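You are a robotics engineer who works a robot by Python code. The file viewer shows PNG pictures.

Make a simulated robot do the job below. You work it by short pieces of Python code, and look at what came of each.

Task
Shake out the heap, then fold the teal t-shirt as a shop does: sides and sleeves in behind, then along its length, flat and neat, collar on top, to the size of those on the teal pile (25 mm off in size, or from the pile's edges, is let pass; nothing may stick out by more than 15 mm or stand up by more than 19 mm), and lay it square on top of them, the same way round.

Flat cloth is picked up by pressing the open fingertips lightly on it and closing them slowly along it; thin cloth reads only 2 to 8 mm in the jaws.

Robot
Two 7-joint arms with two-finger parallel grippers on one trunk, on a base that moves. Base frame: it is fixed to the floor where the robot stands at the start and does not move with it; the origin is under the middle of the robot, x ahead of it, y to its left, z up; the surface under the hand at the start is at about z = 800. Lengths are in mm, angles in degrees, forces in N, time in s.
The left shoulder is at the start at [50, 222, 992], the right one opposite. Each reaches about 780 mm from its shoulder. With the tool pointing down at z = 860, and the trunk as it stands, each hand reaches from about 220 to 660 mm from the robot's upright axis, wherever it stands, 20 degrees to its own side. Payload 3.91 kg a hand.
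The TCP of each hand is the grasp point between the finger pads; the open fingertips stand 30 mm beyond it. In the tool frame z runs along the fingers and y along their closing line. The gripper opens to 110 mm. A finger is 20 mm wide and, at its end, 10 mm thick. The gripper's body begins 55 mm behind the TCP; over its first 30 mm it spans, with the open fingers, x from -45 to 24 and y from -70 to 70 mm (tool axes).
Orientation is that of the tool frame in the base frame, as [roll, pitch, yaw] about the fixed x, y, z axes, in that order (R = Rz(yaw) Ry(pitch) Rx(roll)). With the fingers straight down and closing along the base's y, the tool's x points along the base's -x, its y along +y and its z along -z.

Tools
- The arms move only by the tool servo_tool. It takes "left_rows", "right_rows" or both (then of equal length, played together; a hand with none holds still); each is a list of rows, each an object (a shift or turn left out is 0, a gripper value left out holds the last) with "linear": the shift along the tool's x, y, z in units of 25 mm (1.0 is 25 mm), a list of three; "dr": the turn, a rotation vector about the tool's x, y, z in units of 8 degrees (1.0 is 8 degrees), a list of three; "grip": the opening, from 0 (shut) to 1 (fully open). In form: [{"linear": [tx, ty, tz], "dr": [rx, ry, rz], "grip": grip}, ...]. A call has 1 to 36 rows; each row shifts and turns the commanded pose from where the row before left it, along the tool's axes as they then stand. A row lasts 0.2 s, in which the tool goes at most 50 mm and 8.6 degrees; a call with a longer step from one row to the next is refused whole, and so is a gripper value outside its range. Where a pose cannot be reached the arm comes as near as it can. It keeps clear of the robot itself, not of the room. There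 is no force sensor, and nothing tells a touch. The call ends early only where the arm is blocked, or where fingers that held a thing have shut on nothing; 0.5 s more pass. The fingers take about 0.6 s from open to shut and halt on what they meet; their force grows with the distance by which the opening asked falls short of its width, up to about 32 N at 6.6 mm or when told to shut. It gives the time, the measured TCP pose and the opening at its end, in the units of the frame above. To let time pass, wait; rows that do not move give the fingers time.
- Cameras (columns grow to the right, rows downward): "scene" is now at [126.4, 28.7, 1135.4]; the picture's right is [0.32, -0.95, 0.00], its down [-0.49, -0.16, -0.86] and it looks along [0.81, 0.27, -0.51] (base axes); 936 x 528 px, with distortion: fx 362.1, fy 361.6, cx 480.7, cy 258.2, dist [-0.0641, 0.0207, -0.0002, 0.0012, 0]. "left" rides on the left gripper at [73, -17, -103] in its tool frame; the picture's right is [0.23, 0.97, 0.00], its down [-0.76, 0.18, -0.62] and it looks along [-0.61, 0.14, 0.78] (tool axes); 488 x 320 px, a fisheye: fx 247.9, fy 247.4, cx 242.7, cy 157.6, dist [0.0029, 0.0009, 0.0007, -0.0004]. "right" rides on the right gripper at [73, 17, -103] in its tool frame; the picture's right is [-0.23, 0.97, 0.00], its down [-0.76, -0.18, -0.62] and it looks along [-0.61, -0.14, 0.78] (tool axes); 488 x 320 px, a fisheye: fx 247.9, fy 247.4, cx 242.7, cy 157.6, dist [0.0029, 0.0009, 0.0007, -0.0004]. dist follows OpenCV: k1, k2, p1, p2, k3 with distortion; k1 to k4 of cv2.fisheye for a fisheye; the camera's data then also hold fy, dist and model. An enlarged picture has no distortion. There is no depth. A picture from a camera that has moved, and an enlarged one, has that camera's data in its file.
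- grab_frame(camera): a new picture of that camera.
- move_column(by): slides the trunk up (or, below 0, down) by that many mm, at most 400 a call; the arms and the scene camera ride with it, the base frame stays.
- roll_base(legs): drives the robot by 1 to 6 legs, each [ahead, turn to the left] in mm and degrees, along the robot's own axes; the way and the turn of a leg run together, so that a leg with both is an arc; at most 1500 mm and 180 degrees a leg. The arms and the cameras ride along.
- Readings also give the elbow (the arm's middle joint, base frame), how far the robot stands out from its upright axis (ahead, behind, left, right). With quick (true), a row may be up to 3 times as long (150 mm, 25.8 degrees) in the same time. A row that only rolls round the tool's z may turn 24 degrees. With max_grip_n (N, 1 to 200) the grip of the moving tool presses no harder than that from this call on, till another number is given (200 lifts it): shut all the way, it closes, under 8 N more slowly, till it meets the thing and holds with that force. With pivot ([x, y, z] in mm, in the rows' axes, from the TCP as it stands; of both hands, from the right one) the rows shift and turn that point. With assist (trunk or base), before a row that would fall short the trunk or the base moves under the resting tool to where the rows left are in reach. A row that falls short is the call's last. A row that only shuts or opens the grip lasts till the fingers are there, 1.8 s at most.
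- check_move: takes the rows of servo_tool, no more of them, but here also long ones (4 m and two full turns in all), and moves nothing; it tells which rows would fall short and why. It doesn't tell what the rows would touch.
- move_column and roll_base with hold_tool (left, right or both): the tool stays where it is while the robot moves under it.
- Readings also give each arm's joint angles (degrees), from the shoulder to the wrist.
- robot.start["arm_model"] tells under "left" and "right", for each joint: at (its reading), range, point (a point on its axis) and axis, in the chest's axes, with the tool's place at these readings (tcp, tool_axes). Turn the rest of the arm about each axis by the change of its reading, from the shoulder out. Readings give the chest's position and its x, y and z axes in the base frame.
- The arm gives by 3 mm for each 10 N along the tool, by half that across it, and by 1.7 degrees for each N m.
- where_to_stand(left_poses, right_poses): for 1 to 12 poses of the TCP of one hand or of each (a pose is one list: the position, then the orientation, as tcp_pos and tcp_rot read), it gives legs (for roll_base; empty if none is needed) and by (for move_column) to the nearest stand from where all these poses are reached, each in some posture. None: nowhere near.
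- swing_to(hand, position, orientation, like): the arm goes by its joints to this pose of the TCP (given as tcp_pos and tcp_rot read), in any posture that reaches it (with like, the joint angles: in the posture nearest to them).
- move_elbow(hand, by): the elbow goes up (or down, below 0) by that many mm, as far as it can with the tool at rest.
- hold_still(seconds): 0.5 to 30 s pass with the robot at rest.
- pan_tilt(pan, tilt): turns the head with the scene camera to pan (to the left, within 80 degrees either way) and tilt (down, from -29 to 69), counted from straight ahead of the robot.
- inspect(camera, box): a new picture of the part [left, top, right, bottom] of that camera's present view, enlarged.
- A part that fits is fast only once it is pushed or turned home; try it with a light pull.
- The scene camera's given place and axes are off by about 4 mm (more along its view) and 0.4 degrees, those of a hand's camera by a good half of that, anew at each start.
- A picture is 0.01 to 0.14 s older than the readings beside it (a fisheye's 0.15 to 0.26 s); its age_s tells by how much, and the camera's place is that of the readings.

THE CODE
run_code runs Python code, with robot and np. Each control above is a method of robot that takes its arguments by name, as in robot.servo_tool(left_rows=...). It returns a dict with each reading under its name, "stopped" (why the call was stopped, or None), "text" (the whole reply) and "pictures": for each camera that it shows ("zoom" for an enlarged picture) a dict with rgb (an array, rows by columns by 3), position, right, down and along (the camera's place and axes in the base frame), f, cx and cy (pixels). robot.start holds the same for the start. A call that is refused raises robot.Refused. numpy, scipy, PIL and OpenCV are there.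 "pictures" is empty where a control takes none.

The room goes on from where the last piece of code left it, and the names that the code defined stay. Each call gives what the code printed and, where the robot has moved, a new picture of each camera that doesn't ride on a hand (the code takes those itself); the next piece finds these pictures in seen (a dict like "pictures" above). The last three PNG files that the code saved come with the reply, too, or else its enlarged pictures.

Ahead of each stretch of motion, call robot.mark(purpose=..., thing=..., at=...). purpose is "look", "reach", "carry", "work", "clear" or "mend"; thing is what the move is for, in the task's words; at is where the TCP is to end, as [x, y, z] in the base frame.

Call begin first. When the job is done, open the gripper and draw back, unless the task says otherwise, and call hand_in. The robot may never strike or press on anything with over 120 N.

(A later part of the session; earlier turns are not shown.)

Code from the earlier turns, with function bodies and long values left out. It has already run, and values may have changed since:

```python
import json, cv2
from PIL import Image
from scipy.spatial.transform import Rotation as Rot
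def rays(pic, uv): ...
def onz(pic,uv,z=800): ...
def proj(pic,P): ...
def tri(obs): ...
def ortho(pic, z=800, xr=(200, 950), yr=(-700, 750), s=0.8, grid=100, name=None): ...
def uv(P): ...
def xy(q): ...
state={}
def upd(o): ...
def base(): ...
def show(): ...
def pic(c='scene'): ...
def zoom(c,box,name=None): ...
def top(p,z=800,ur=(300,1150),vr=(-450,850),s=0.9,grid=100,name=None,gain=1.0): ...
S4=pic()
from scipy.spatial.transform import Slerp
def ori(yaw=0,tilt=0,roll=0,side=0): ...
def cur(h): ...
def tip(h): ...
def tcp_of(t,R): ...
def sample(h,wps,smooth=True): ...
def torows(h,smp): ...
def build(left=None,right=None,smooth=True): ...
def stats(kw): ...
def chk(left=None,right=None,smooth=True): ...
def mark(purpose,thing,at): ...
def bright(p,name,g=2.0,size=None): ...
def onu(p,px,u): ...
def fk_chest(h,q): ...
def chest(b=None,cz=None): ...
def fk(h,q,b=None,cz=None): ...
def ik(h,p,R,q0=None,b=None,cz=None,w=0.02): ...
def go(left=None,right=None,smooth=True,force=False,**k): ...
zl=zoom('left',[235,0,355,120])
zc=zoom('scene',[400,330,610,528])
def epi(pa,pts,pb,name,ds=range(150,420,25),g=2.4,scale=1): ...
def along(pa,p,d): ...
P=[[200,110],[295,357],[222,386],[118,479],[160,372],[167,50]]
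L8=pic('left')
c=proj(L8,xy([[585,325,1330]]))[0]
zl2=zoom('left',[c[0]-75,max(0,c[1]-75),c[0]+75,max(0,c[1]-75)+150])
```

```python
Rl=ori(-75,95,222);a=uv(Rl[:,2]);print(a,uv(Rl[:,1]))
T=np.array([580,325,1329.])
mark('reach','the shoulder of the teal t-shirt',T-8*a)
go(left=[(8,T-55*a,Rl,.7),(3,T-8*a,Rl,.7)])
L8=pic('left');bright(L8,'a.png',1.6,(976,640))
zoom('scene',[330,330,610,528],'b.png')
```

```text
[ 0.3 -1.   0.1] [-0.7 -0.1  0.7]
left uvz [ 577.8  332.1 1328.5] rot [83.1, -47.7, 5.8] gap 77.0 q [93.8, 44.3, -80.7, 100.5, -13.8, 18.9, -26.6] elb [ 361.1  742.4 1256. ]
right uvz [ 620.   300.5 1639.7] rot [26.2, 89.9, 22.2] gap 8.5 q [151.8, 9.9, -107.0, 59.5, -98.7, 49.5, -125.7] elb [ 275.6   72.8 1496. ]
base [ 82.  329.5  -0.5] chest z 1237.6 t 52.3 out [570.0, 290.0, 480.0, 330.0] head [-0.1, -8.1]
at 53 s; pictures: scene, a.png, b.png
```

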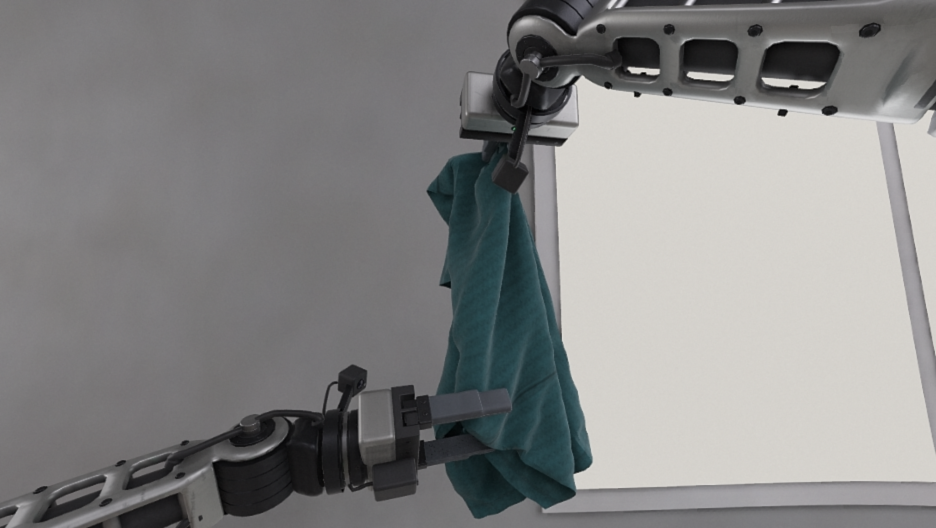

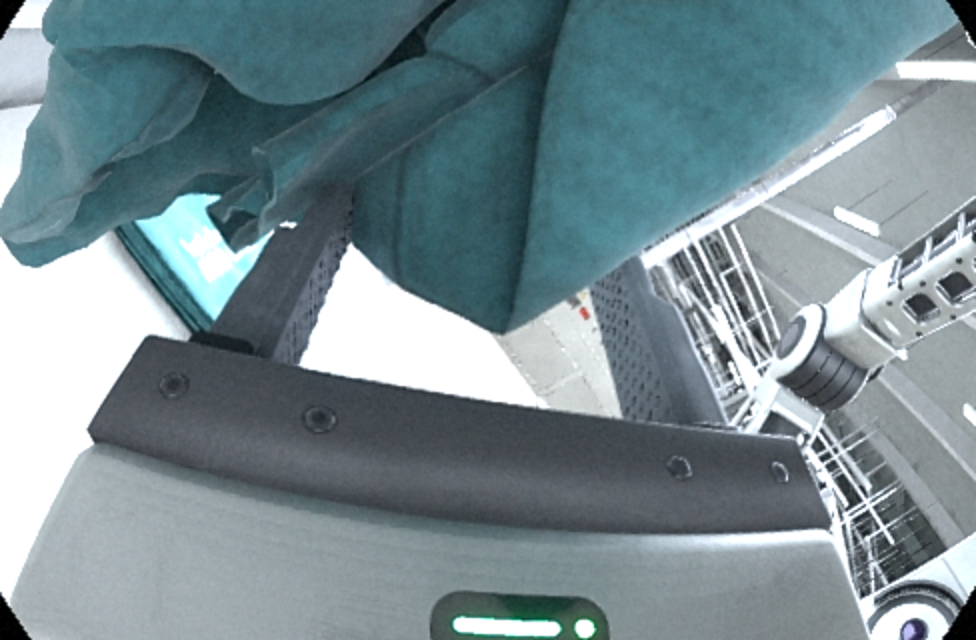

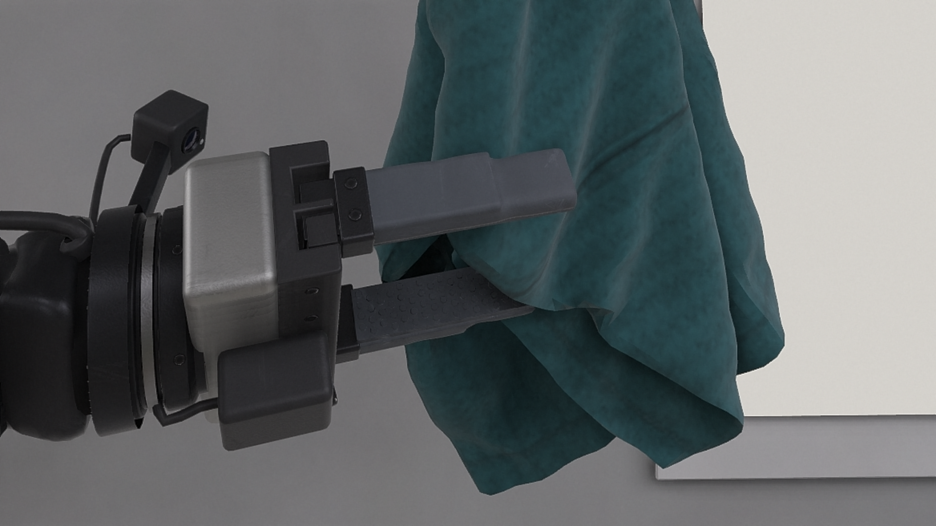

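```python
go(left=[(4,None,None,(.7,0.)),(1,None,None,0)])
L8=pic('left');bright(L8,'a.png',1.6,(976,640))
assert state['left_finger_gap']>1
mark('work','shake out the teal t-shirt',[620,440,1620])
wl=[(6,[590,450,1420],ori(-65,95,205)),(8,[620,440,1620],ori(-45,95,180))]
wr=[(6,[620,230,1600],ori(20,90,0)),(8,[620,170,1480],ori(30,85,0))]
chk(wl,wr)
go(wl,wr)
```

```text
left uvz [ 577.5  332.3 1328. ] rot [83.1, -47.6, 5.8] gap 2.7 q [93.7, 44.4, -80.8, 100.7, -13.8, 18.8, -26.6] elb [ 361.1  742.4 1256. ]
right uvz [ 620.   300.4 1639.7] rot [33.8, 89.9, 29.9] gap 8.5 q [151.8, 9.9, -107.0, 59.5, -98.7, 49.5, -125.7] elb [ 275.6   72.8 1496. ]
base [ 82.  329.5  -0.5] chest z 1237.6 t 64.6 out [570.0, 290.0, 480.0, 330.0] head [-0.1, -8.1]
{'left_rows': (14, 31, np.float64(4.2)), 'right_rows': (14, 20, np.float64(1.7))}
every row is in reach
left uvz [ 619.6  436.1 1617.7] rot [-6.0, -85.7, 126.9] gap 2.7 q [142.8, 35.3, -102.3, 67.8, -41.8, 29.2, -11.6] elb [ 291.   705.4 1438. ]
right uvz [ 618.9  171.5 1483.4] rot [174.2, 85.4, -169.7] gap 9.2 q [140.5, 50.2, -106.0, 97.1, -93.3, 29.7, -143.7] elb [ 262.8 -111.7 1393. ]
base [ 82.  329.5  -0.5] chest z 1237.6 t 68.2 out [570.0, 290.0, 440.0, 510.0] head [-0.1, -8.1]
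at 68 s; pictures: scene, a.png
```

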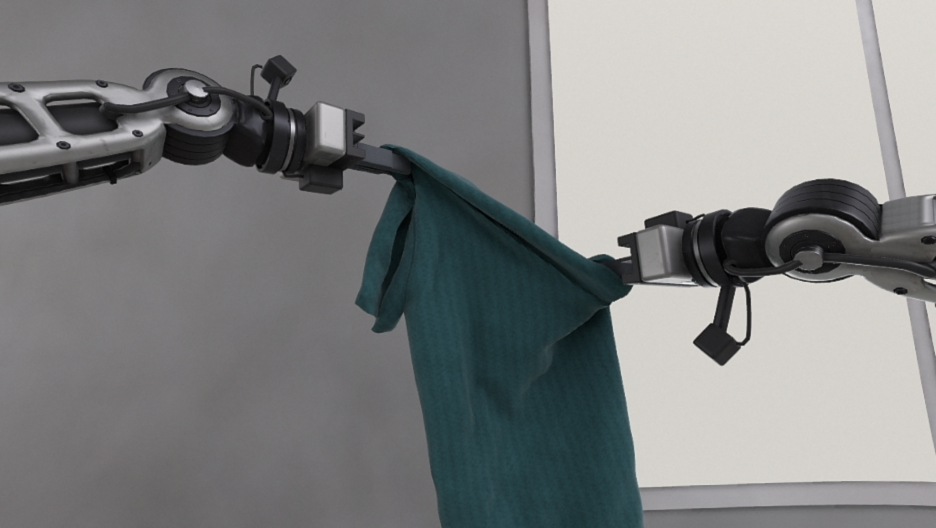

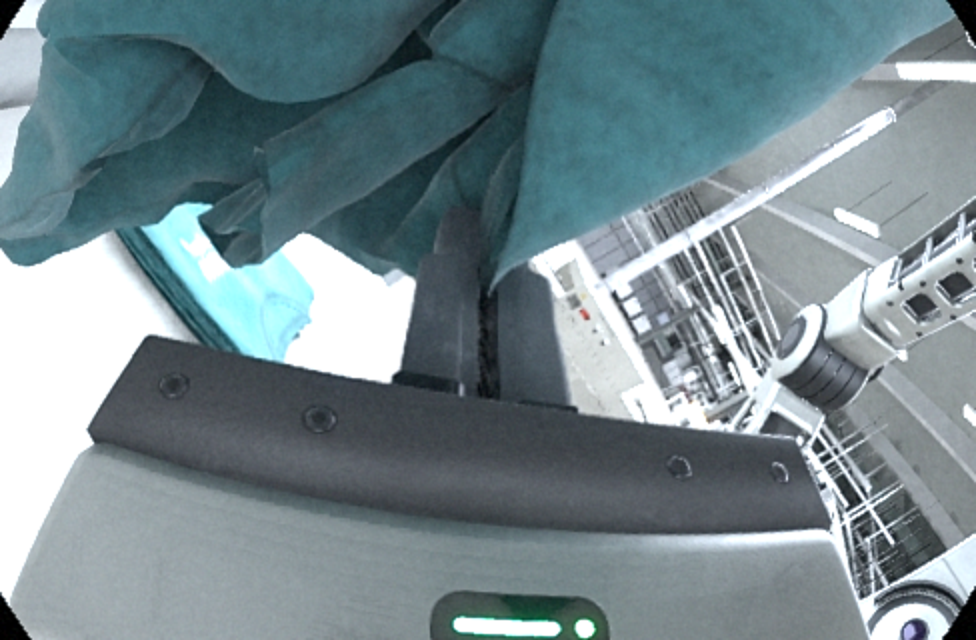

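```python
zc=zoom('scene',[340,120,680,360]);bright(zc,'a.png',2.2)
zd=zoom('scene',[520,210,680,340]);bright(zd,'b.png',2.4)
bright(pic('right'),'c.png',1.8,(976,640))
print(state['t'])
```

```text
68.2
at 70 s; pictures: a.png, b.png, c.png
```

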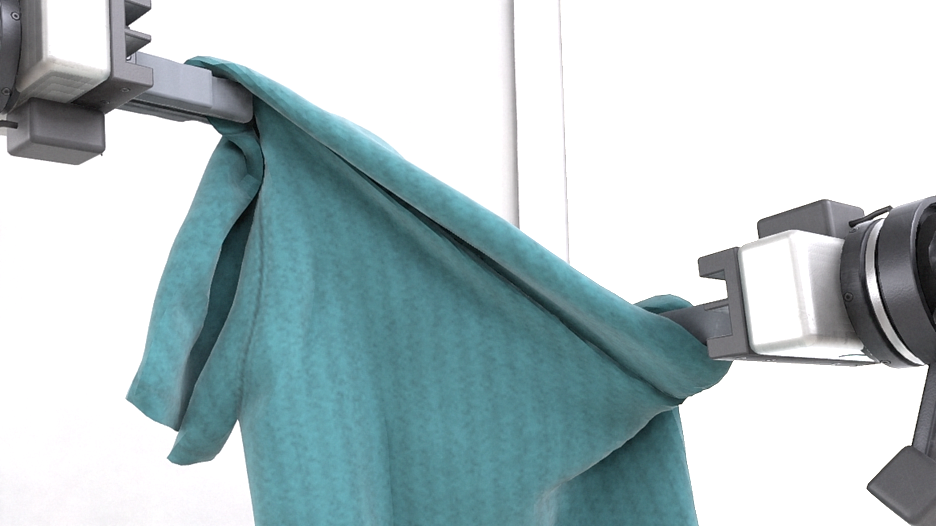

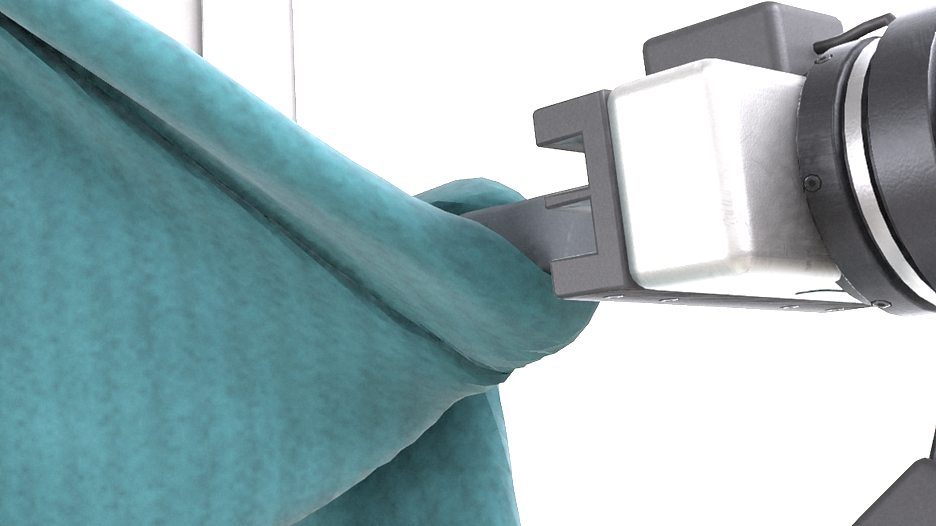

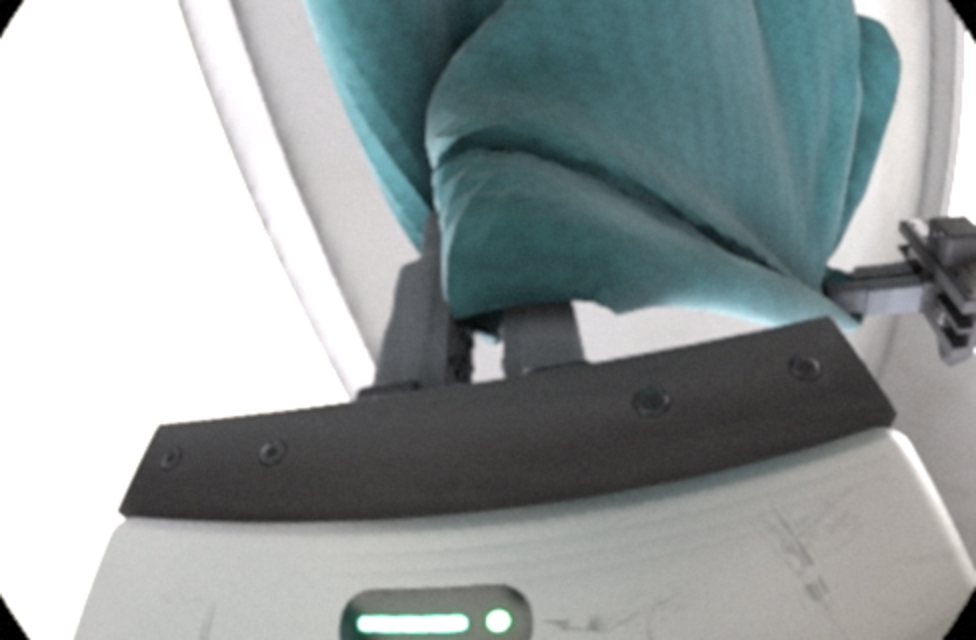

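```python
mark('clear','the teal t-shirt',[520,90,1360])
wl=[(4,[620,410,1665],ori(-45,95,180)),(3,[620,400,1690],ori(-45,95,180)),(7,[620,400,1700],ori(-45,95,180))]
wr=[(4,[620,250,1440],ori(30,75,0),0),(3,[618,252,1435],ori(30,70,0),.5),(7,[520,120,1400],ori(35,75,0),.6)]
go(wl,wr)
upd(robot.pan_tilt(pan=0,tilt=5))
S6=pic()
zc=zoom('scene',[330,130,570,400]);bright(zc,'a.png',2.2)
bright(pic('right'),'c.png',1.8,(976,640))
```

```text
left uvz [ 620.9  406.7 1702.8] rot [6.3, -84.1, 115.1] gap 2.6 q [143.7, 17.0, -96.4, 36.7, -39.0, 42.3, -15.4] elb [ 307.9  616.8 1470. ]
right uvz [ 520.3  118.6 1397.8] rot [-178.0, 74.4, -157.3] gap 66.0 q [144.1, 73.3, -104.5, 118.9, -79.7, 43.1, -159.2] elb [ 192.7 -173.5 1319. ]
base [ 82.  329.5  -0.5] chest z 1237.5 t 73.4 out [570.0, 290.0, 350.0, 570.0] head [-0.1, -8.1]
at 75 s; pictures: scene, a.png, c.png
```

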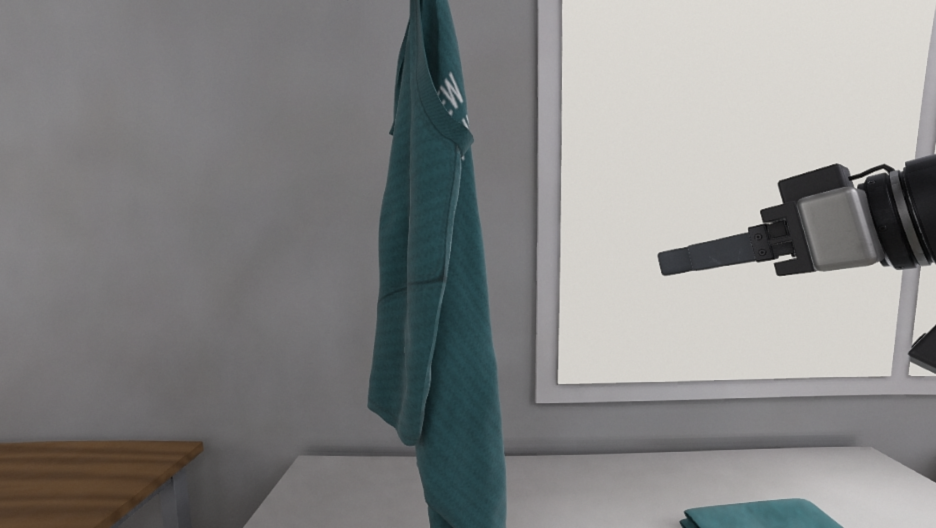

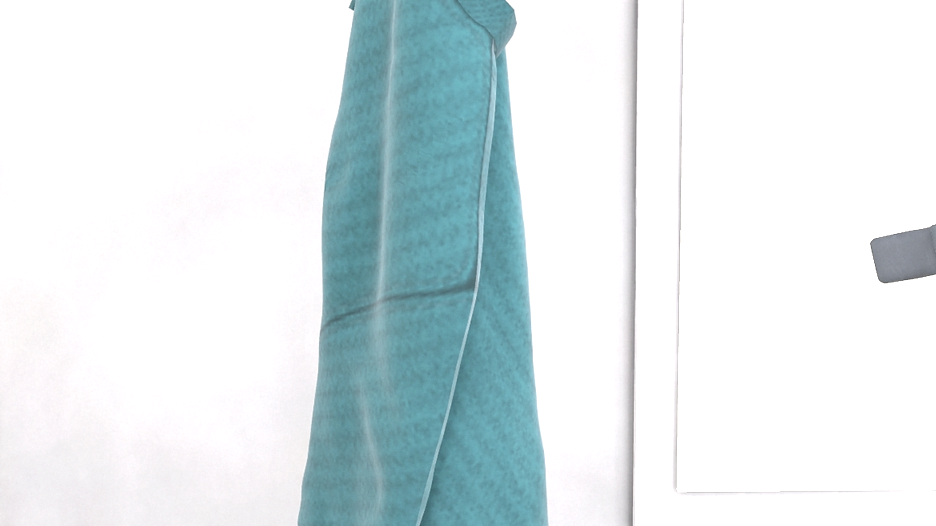

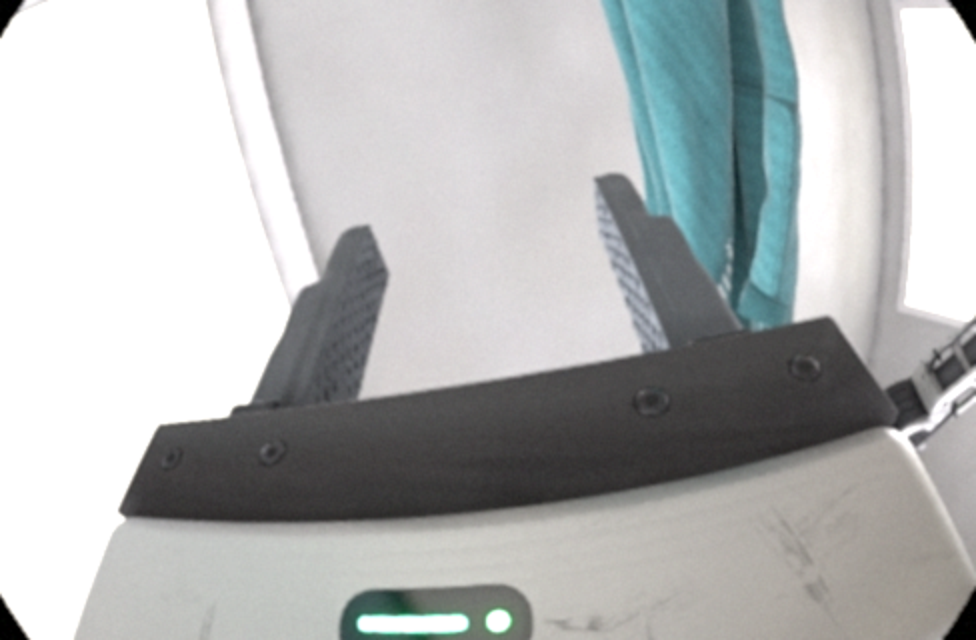

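```python
upd(robot.hold_still(seconds=1))
zc=zoom('scene',[340,130,560,380]);bright(zc,'a.png',2.2)
zr=zoom('right',[300,0,440,170])
print(zr['rgb'].shape)
epi(zc,[[475,285],[497,45],[385,298],[325,325]],zr,'b.png',ds=range(340,500,20),g=1.6,scale=2)
```

```text
(488, 488, 3)
at 78 s; pictures: scene, a.png, b.png
```

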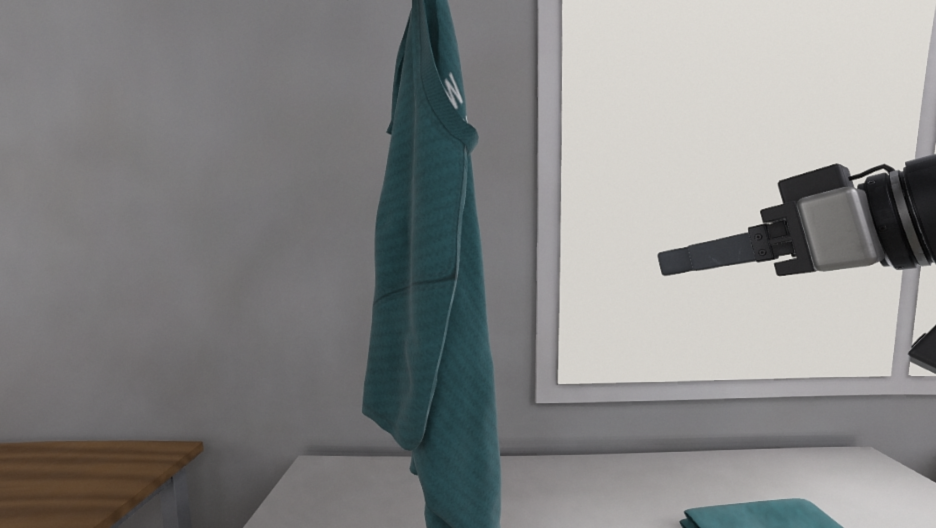

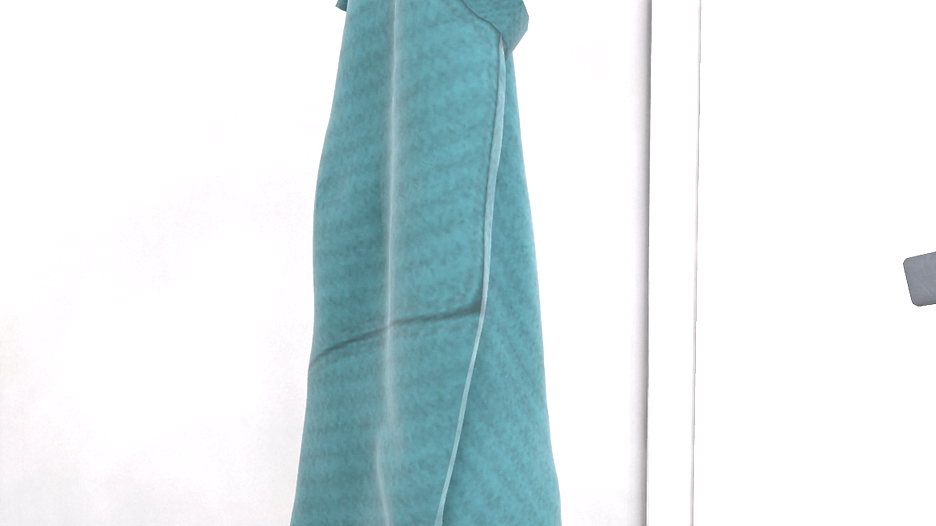

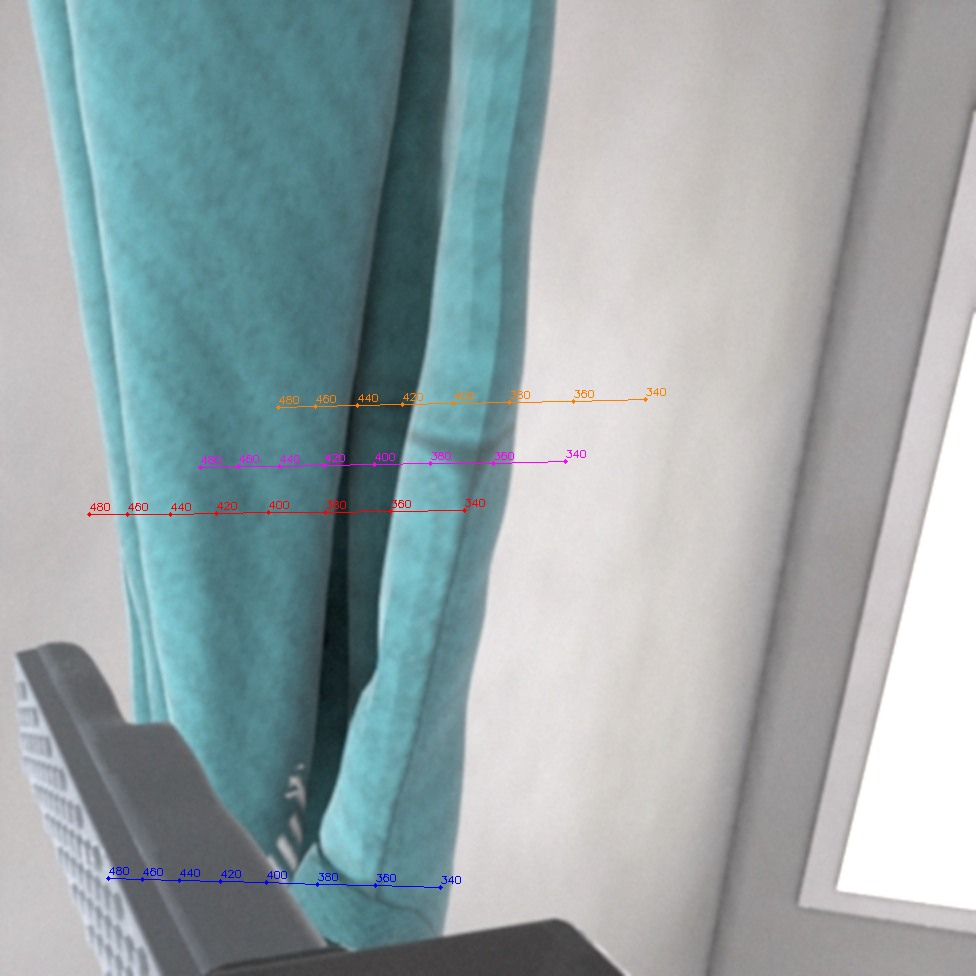

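```python
for nm,a,b in [('shoulder',[482,308],[482/2,443/2]),('neck',[502,35],[380/2,880/2]),('ridge',[392,323],[516/2,428/2])]:
    X,e=tri([(zc,a),(zr,b)]);print(nm,uv(X),e)
print(uv(zr['position']))
for R in [ori(60,90,0),ori(70,90,0),ori(70,90,180),ori(60,90,180)]:
    print(ik('right',[550,355,1310],R))
```

```text
shoulder [ 548.   347.8 1373.4] [3.1, 3.1]
neck [ 565.   339.7 1496.9] [3.4, 3.4]
ridge [ 558.4  389.6 1369.2] [1.1, 1.1]
[ 412.7   63.1 1355.1]
(array([ 147. ,   21.9, -144. ,  116.1,  -57.8,  -35.6, -169. ]), 0.6583206457819109)
(array([ 120.4,   39.5, -113.1,  110. , -102.6,  -11.9, -147. ]), 0.04242062265156415)
(array([106.5,  42.2, -96. , 110. ,   1.5,   3.4, -78.3]), 0.01421556570838223)
(array([110.8,  41.7, -99.5, 116.3,   3.8, -12.7, -77.7]), 0.01953904773852321)
at 78 s; pictures: none, as the robot has not moved
```

```python
Rr=ori(76,92,-180);a=uv(Rr[:,2])
T=np.array([549,348,1383.])
mark('reach','the shoulder of the teal t-shirt',T)
w=[(12,[520,190,1390],ori(55,85,-90),.55),(12,T-85*a,Rr,.5)]
print(stats(build(right=w)))
go(right=w)
zc=zoom('scene',[340,130,600,380]);bright(zc,'a.png',2.2)
R8=pic('right');bright(R8,'b.png',1.6,(976,640))
print(proj(R8,xy([[548,348,1373]]))*2)
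```

```text
{'right_rows': (24, 7, np.float64(7.6))}
left uvz [ 620.  406. 1703.] rot [5.8, -84.1, 115.6] gap 2.6 q [143.7, 17.3, -96.5, 37.3, -39.0, 42.0, -15.1] elb [ 307.4  618.8 1471. ]
right uvz [ 528.5  264.8 1380.2] rot [1.5, -87.9, -119.4] gap 55.1 q [116.5, 55.8, -97.0, 107.4, 2.5, 25.3, -71.3] elb [ 293.1 -129.9 1318. ]
base [ 82.  329.5  -0.5] chest z 1238.2 t 83.5 out [570.0, 290.0, 350.0, 520.0] head [-0.1, 5.0]
[[488.2 193.2]]
at 84 s; pictures: scene, a.png, b.png
```

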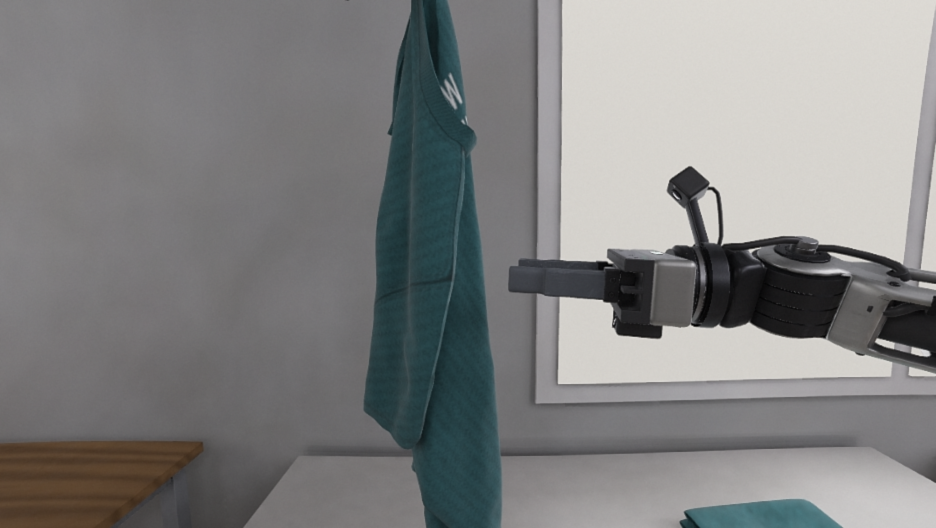

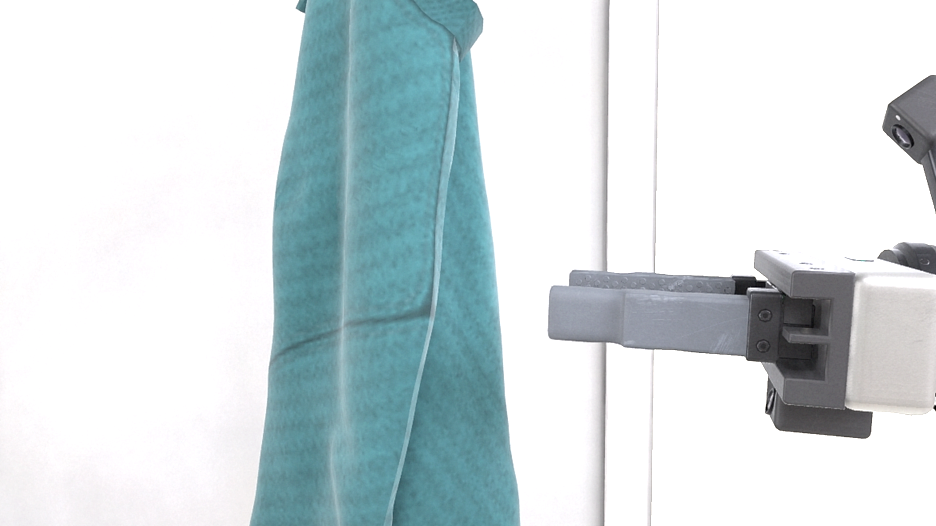

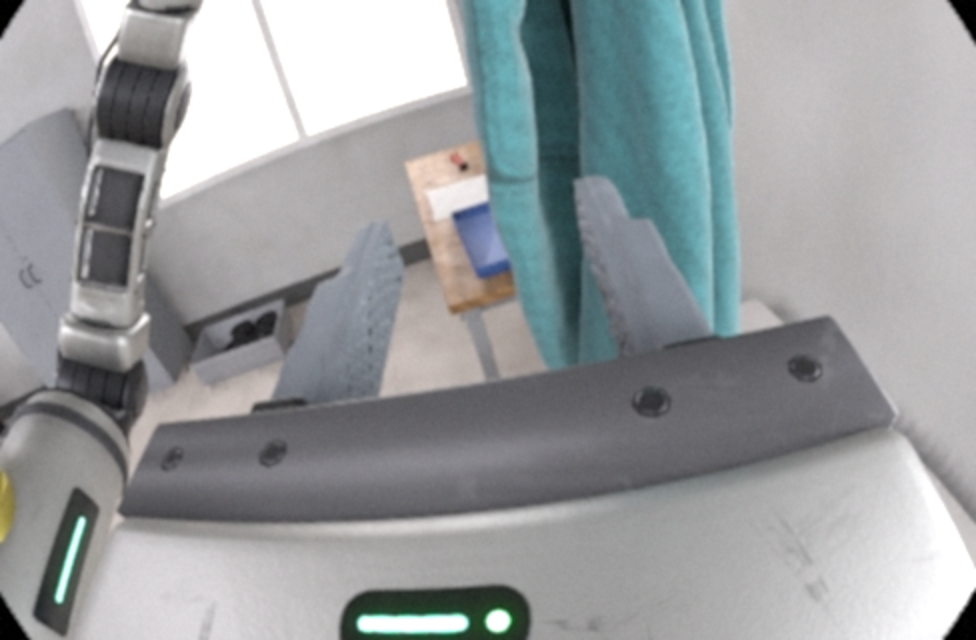

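```python
X,e=tri([(zc,[430,311]),(R8,[505/2,181/2])]);X=uv(X);print(X,e)
T=X+np.array([2,0,10]);T=T-5*a
mark('reach','the shoulder of the teal t-shirt',T)
go(right=[(3,T-45*a,Rr,.4),(3,T,Rr,.4)])
zc=zoom('scene',[340,130,600,380]);bright(zc,'a.png',2.2)
R8=pic('right');bright(R8,'b.png',1.6,(976,640))
```

```text
[ 556.9  352.4 1374.5] [0.1, 0.1]
left uvz [ 619.8  406.  1703.1] rot [5.8, -84.1, 115.7] gap 2.6 q [143.7, 17.3, -96.4, 37.2, -39.0, 42.0, -15.2] elb [ 307.4  618.8 1470. ]
right uvz [ 558.1  347.6 1383.9] rot [-0.7, -87.9, -117.2] gap 44.0 q [114.7, 39.8, -96.2, 98.9, 6.0, 17.9, -74.5] elb [ 348.5  -70.8 1337. ]
base [ 82.  329.5  -0.5] chest z 1237.9 t 85.7 out [570.0, 290.0, 350.0, 460.0] head [-0.1, 5.0]
at 86 s; pictures: scene, a.png, b.png
```

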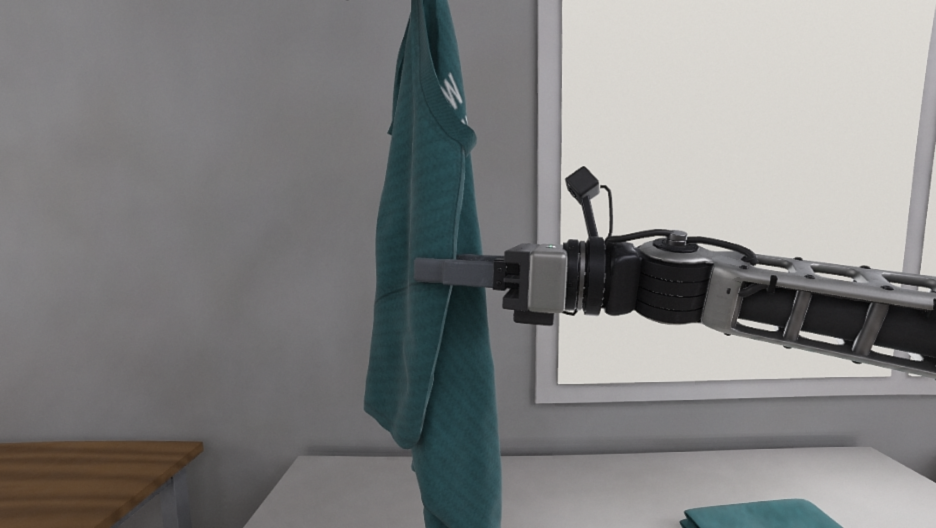

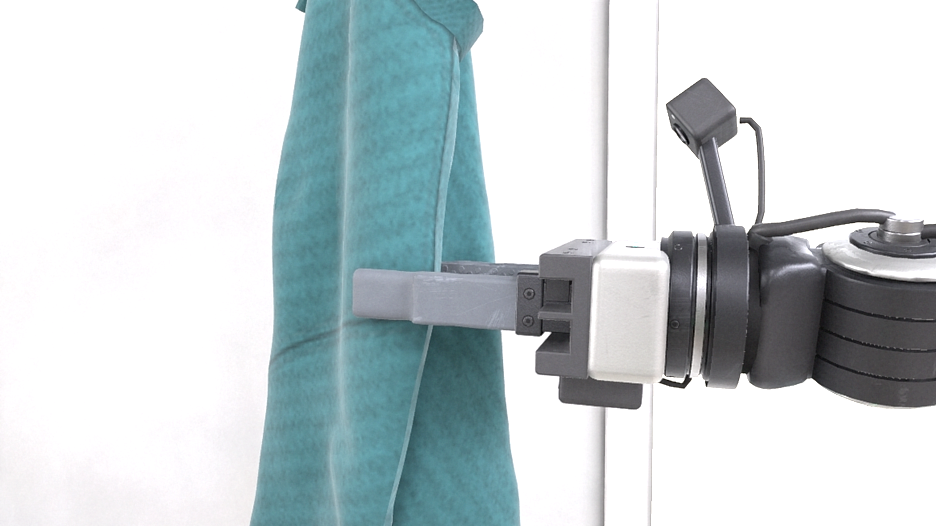

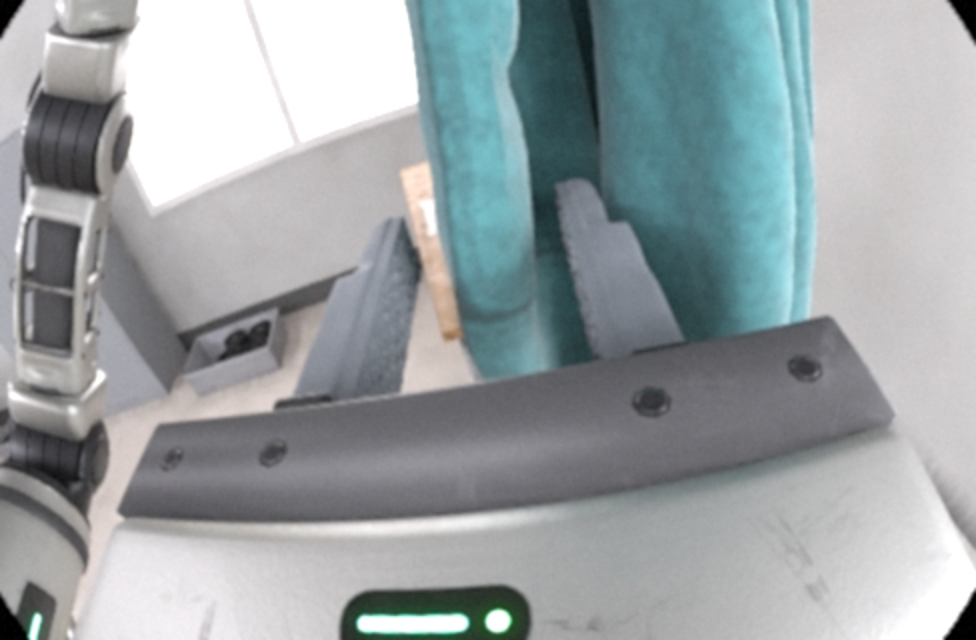

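```python
go(right=[(3,None,None,(.4,0.)),(1,None,None,0)])
assert state['right_finger_gap']>1
def pair(mid1,d1,RL1,RR1,n,dist=None,off=20):
    """move both grips: midpoint, vector right->left (uvz), orientations; grip point is 'off' beyond the TCP"""
    (pl,RL0),(pr,RR0)=cur('left'),cur('right')
    gl=pl+off*uv(RL0[:,2]);gr=pr+off*uv(RR0[:,2]);m0=(gl+gr)/2;d0=gl-gr
    d1=np.array(d1,float);L0_,L1_=np.linalg.norm(d0),np.linalg.norm(d1)
    ax=np.cross(d0,d1);ang=np.arctan2(np.linalg.norm(ax),d0@d1);ax=ax/(np.linalg.norm(ax)+1e-12)
    sl=Slerp([0,1],Rot.from_matrix([RL0,RL1]));sr=Slerp([0,1],Rot.from_matrix([RR0,RR1]))
    wl=[];wr=[]
    for i in range(1,n+1):
        t=i/n;t=.5*t+.5*(3*t*t-2*t**3)
        d=Rot.from_rotvec(ax*ang*t).apply(d0/L0_)*(L0_+(L1_-L0_)*t);m=m0+(np.array(mid1)-m0)*t
        A=sl(t).as_matrix();B=sr(t).as_matrix()
        wl.append((1,m+d/2-off*uv(A[:,2]),A));wr.append((1,m-d/2-off*uv(B[:,2]),B))
    return wl,wr
wl,wr=pair([620,335,1580],[0,325,0],ori(0,65,90),ori(0,65,-90),22)
mark('work','shake out the teal t-shirt',wr[-1][1])
chk(wl,wr,False)
go(wl,wr,smooth=False)
print(wl[-1][1],wr[-1][1])
```

```text
left uvz [ 620.1  406.2 1702.9] rot [5.9, -84.1, 115.6] gap 2.6 q [143.7, 17.3, -96.4, 37.2, -39.0, 42.0, -15.2] elb [ 307.4  618.8 1470. ]
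right uvz [ 558.3  347.5 1383.6] rot [-1.7, -87.9, -116.4] gap 2.7 q [114.7, 39.9, -96.2, 99.1, 6.0, 17.6, -74.4] elb [ 348.5  -70.8 1337. ]
base [ 82.  329.5  -0.5] chest z 1237.9 t 88.0 out [570.0, 290.0, 350.0, 460.0] head [-0.1, 5.0]
{'left_rows': (22, 10, np.float64(5.4)), 'right_rows': (22, 17, np.float64(5.8))}
left hand would fall short: row 5, 6, 7, 9 (row 5: the arm is stretched; short by 5.0 mm and 2.0 degrees; another posture of the arm reaches the last pose; with assist the robot looks for a place from which the rows are in reach)
NOT MOVED: left hand would fall short: row 5, 6, 7, 9 (row 5: the arm is stretched; short by 5.0 mm and 2.0 degrees; another posture of the arm reaches the last pose; with assist the robot looks for a place from which the rows are in reach)
Traceback (most recent call last):
  File "code30", line 21, in <module>
    go(wl,wr,smooth=False)
    ~~^^^^^^^^^^^^^^^^^^^^
  File "code16", line 30, in go
    print('NOT MOVED:',t);raise RuntimeError('reach')
                          ^^^^^^^^^^^^^^^^^^^^^^^^^^^
RuntimeError: reach
at 88 s; pictures: scene
```

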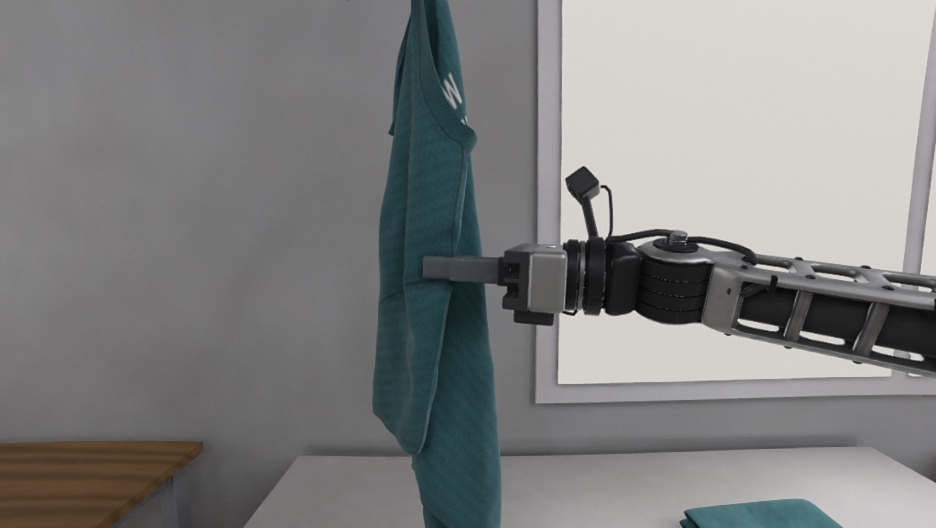

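```python
wl,wr=pair([570,335,1545],[0,325,0],ori(0,70,90),ori(0,70,-90),22)
mark('work','shake out the teal t-shirt',wr[-1][1])
go(wl,wr,smooth=False)
print(wl[-1][1],wr[-1][1])
```

```text
left uvz [ 551.9  498.1 1553. ] rot [-109.9, 0.3, -104.2] gap 2.6 q [154.1, 35.9, -99.4, 87.1, -94.5, 77.2, -38.1] elb [ 248.1  708.  1464. ]
right uvz [ 551.3  173.4 1553. ] rot [109.9, 0.2, 76.0] gap 2.6 q [161.3, 31.2, -110.7, 85.9, -87.1, 69.8, -36.4] elb [ 220.4  -32.6 1486. ]
base [ 82.  329.5  -0.5] chest z 1238.0 t 93.3 out [500.0, 290.0, 450.0, 430.0] head [-0.1, 5.0]
[ 551.2  497.5 1551.8] [ 551.2  172.5 1551.8]
at 93 s; pictures: scene
```

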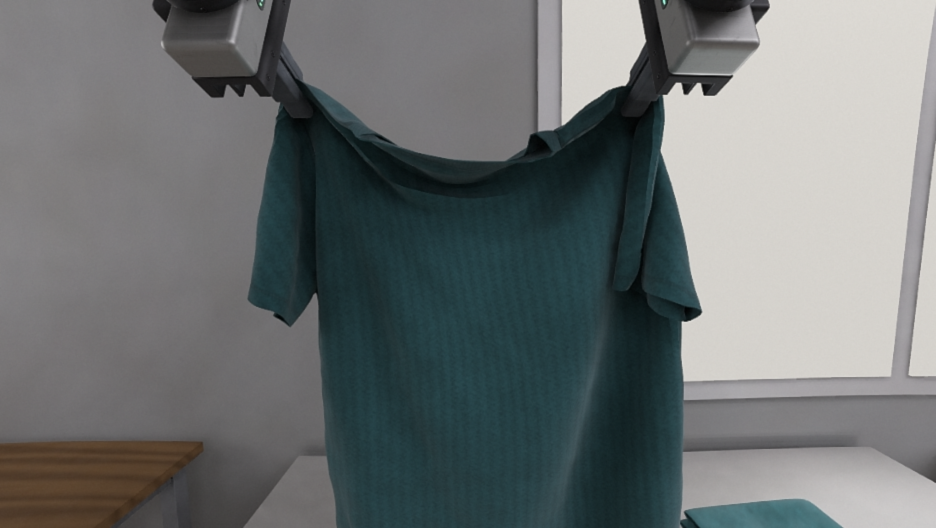

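```python
RL,RR=ori(0,75,90),ori(0,75,-90)
def both(seq,half,RL,RR,vc=335):
    return [(n,[u,vc+half,z],RL) for n,u,z in seq],[(n,[u,vc-half,z],RR) for n,u,z in seq]
seq=[(4,550,1580),(1,590,1650),(1,590,1650),(1,530,1545),(1,530,1545),(1,590,1650),(1,590,1650),(1,530,1545),(1,530,1545),(3,560,1570),(3,560,1570)]
wl,wr=both(seq,181,RL,RR)
mark('work','shake out the teal t-shirt',wr[-1][1])
go(wl,wr,smooth=False,quick=True)
S7=pic()
upd(robot.pan_tilt(pan=0,tilt=22))
```

```text
left uvz [ 560.5  516.1 1568.8] rot [-105.1, -0.3, -104.1] gap 2.6 q [151.6, 38.3, -96.1, 86.8, -100.1, 75.3, -39.2] elb [ 253.7  718.7 1453. ]
right uvz [ 560.4  153.8 1569.4] rot [105.1, 0.0, 76.0] gap 2.6 q [150.8, 35.6, -95.4, 85.6, -100.4, 75.3, -38.3] elb [ 254.1  -52.1 1458. ]
base [ 82.  329.5  -0.5] chest z 1237.6 t 98.5 out [510.0, 290.0, 460.0, 440.0] head [-0.1, 5.0]
at 100 s; pictures: scene
```

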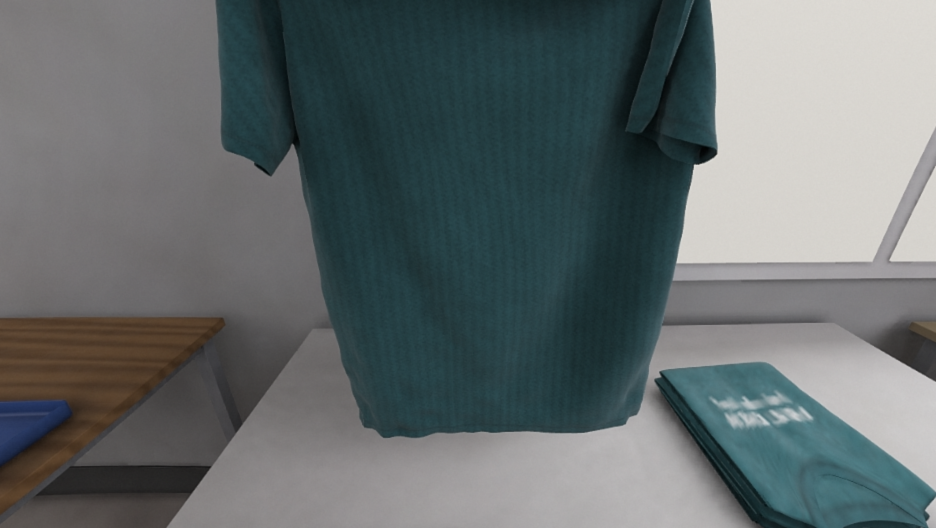

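```python
S8=pic()
print(onu(S8,[[362,425],[385,437],[500,433],[640,412],[300,145],[693,165]],590))
print(onu(S7,[[468,100]],590))
bright(S7,'a.png',1.8)
zc=zoom('scene',[330,330,670,470]);bright(zc,'b.png',2.2)
print('leg feet',uv(onz(S4,[[343,490],[795,481],[250,444]],0)))
Image.fromarray(np.hstack([pic('left')['rgb'],pic('right')['rgb']])).resize((1464,480)).save('c.png')
```

```text
[[ 590.   490.3  992.1]
 [ 590.   460.4  969.2]
 [ 590.   296.9  977. ]
 [ 590.   103.  1012.2]
 [ 590.   505.7 1367.2]
 [ 590.   104.2 1347.2]]
[[ 590.   337.  1551.3]]
leg feet [[ 407.1  775.3    0. ]
 [ 409.9 -721.4    0. ]
 [ 543.5 1140.5    0. ]]
at 103 s; pictures: a.png, b.png, c.png
```

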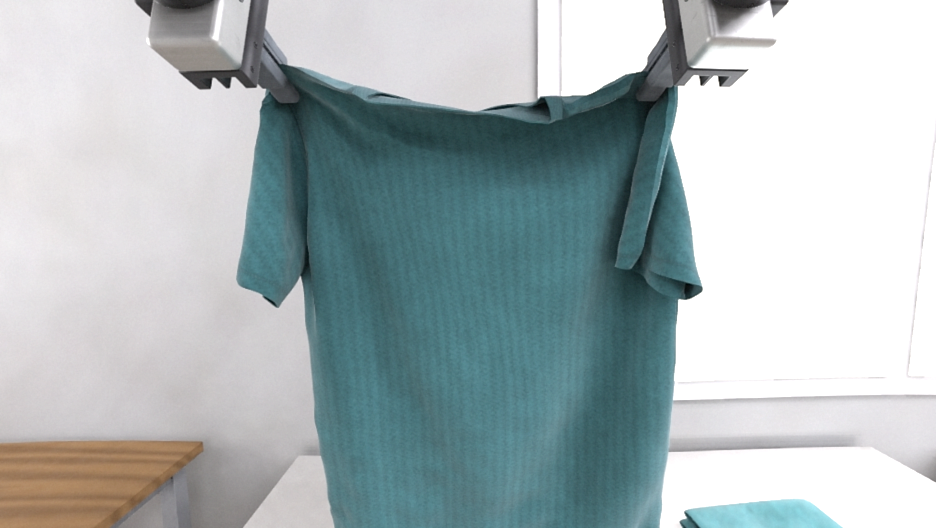

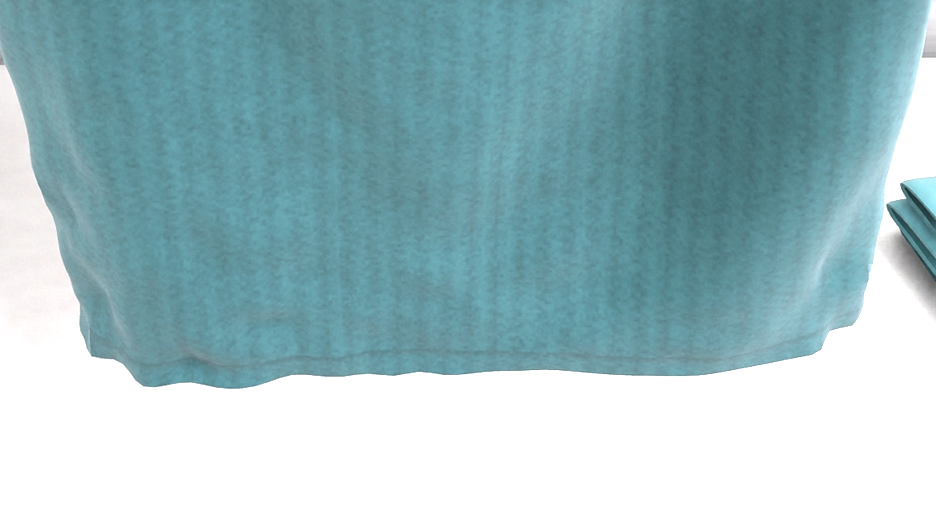

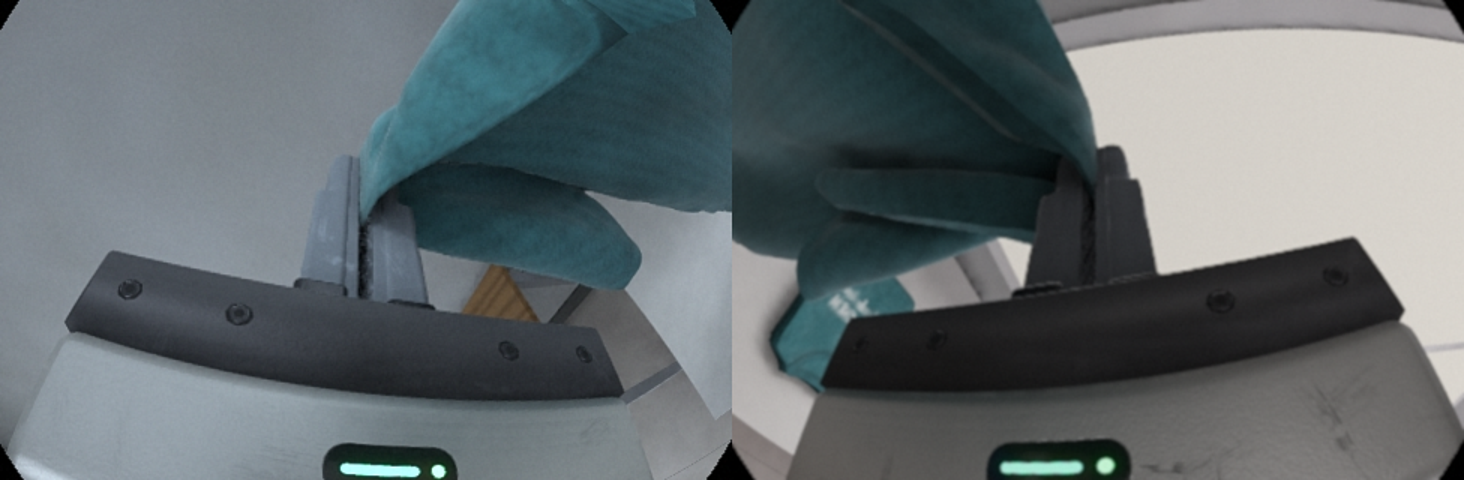

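```python
def lay_or(tilt,side,hand,yaw=90):
    # shirt's frame: forward = +v ; side>0 swings fingers toward +u
    return ori(yaw,tilt,90 if hand=='left' else -90,side=-side)
print(uv(lay_or(30,20,'left')[:,2]),uv(lay_or(30,20,'left')[:,0]))
def sh(b,cz,h):
    t=np.radians(b[2]);s=1 if h=='left' else -1
    return np.array([b[0]+50*np.cos(t)-s*222*np.sin(t),b[1]+50*np.sin(t)+s*222*np.cos(t),cz])
res=[]
for ub in(100,130,160):
  best=[]
  for hd in range(20,95,5):
    for vb in range(0,460,20):
      for cz in (1120,1180,1238):
        worst=0
        for s,tl,sd in((0,20,35),(.5,10,30),(1,-15,25)):
            for h,u in(('left',439),('right',801)):
                z=uv(lay_or(tl,sd,h)[:,2]);W=np.array([u,30+600*s,1390-575*s])-210*z
                worst=max(worst,np.linalg.norm(W-sh((ub,vb,hd),cz,h)))
        best.append((round(worst),hd,vb,cz))
  print(ub,sorted(best)[:4])
```

```text
[ 0.3  0.5 -0.8] [ 0.9 -0.2  0.3]
100 [(638, 80, 220, 1238), (640, 80, 240, 1238), (642, 85, 240, 1238), (644, 75, 240, 1238)]
130 [(620, 80, 220, 1238), (620, 80, 240, 1238), (621, 85, 240, 1238), (624, 90, 260, 1238)]
160 [(600, 85, 240, 1238), (601, 80, 240, 1238), (603, 80, 220, 1238), (603, 90, 260, 1238)]
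at 103 s; pictures: none, as the robot has not moved
```

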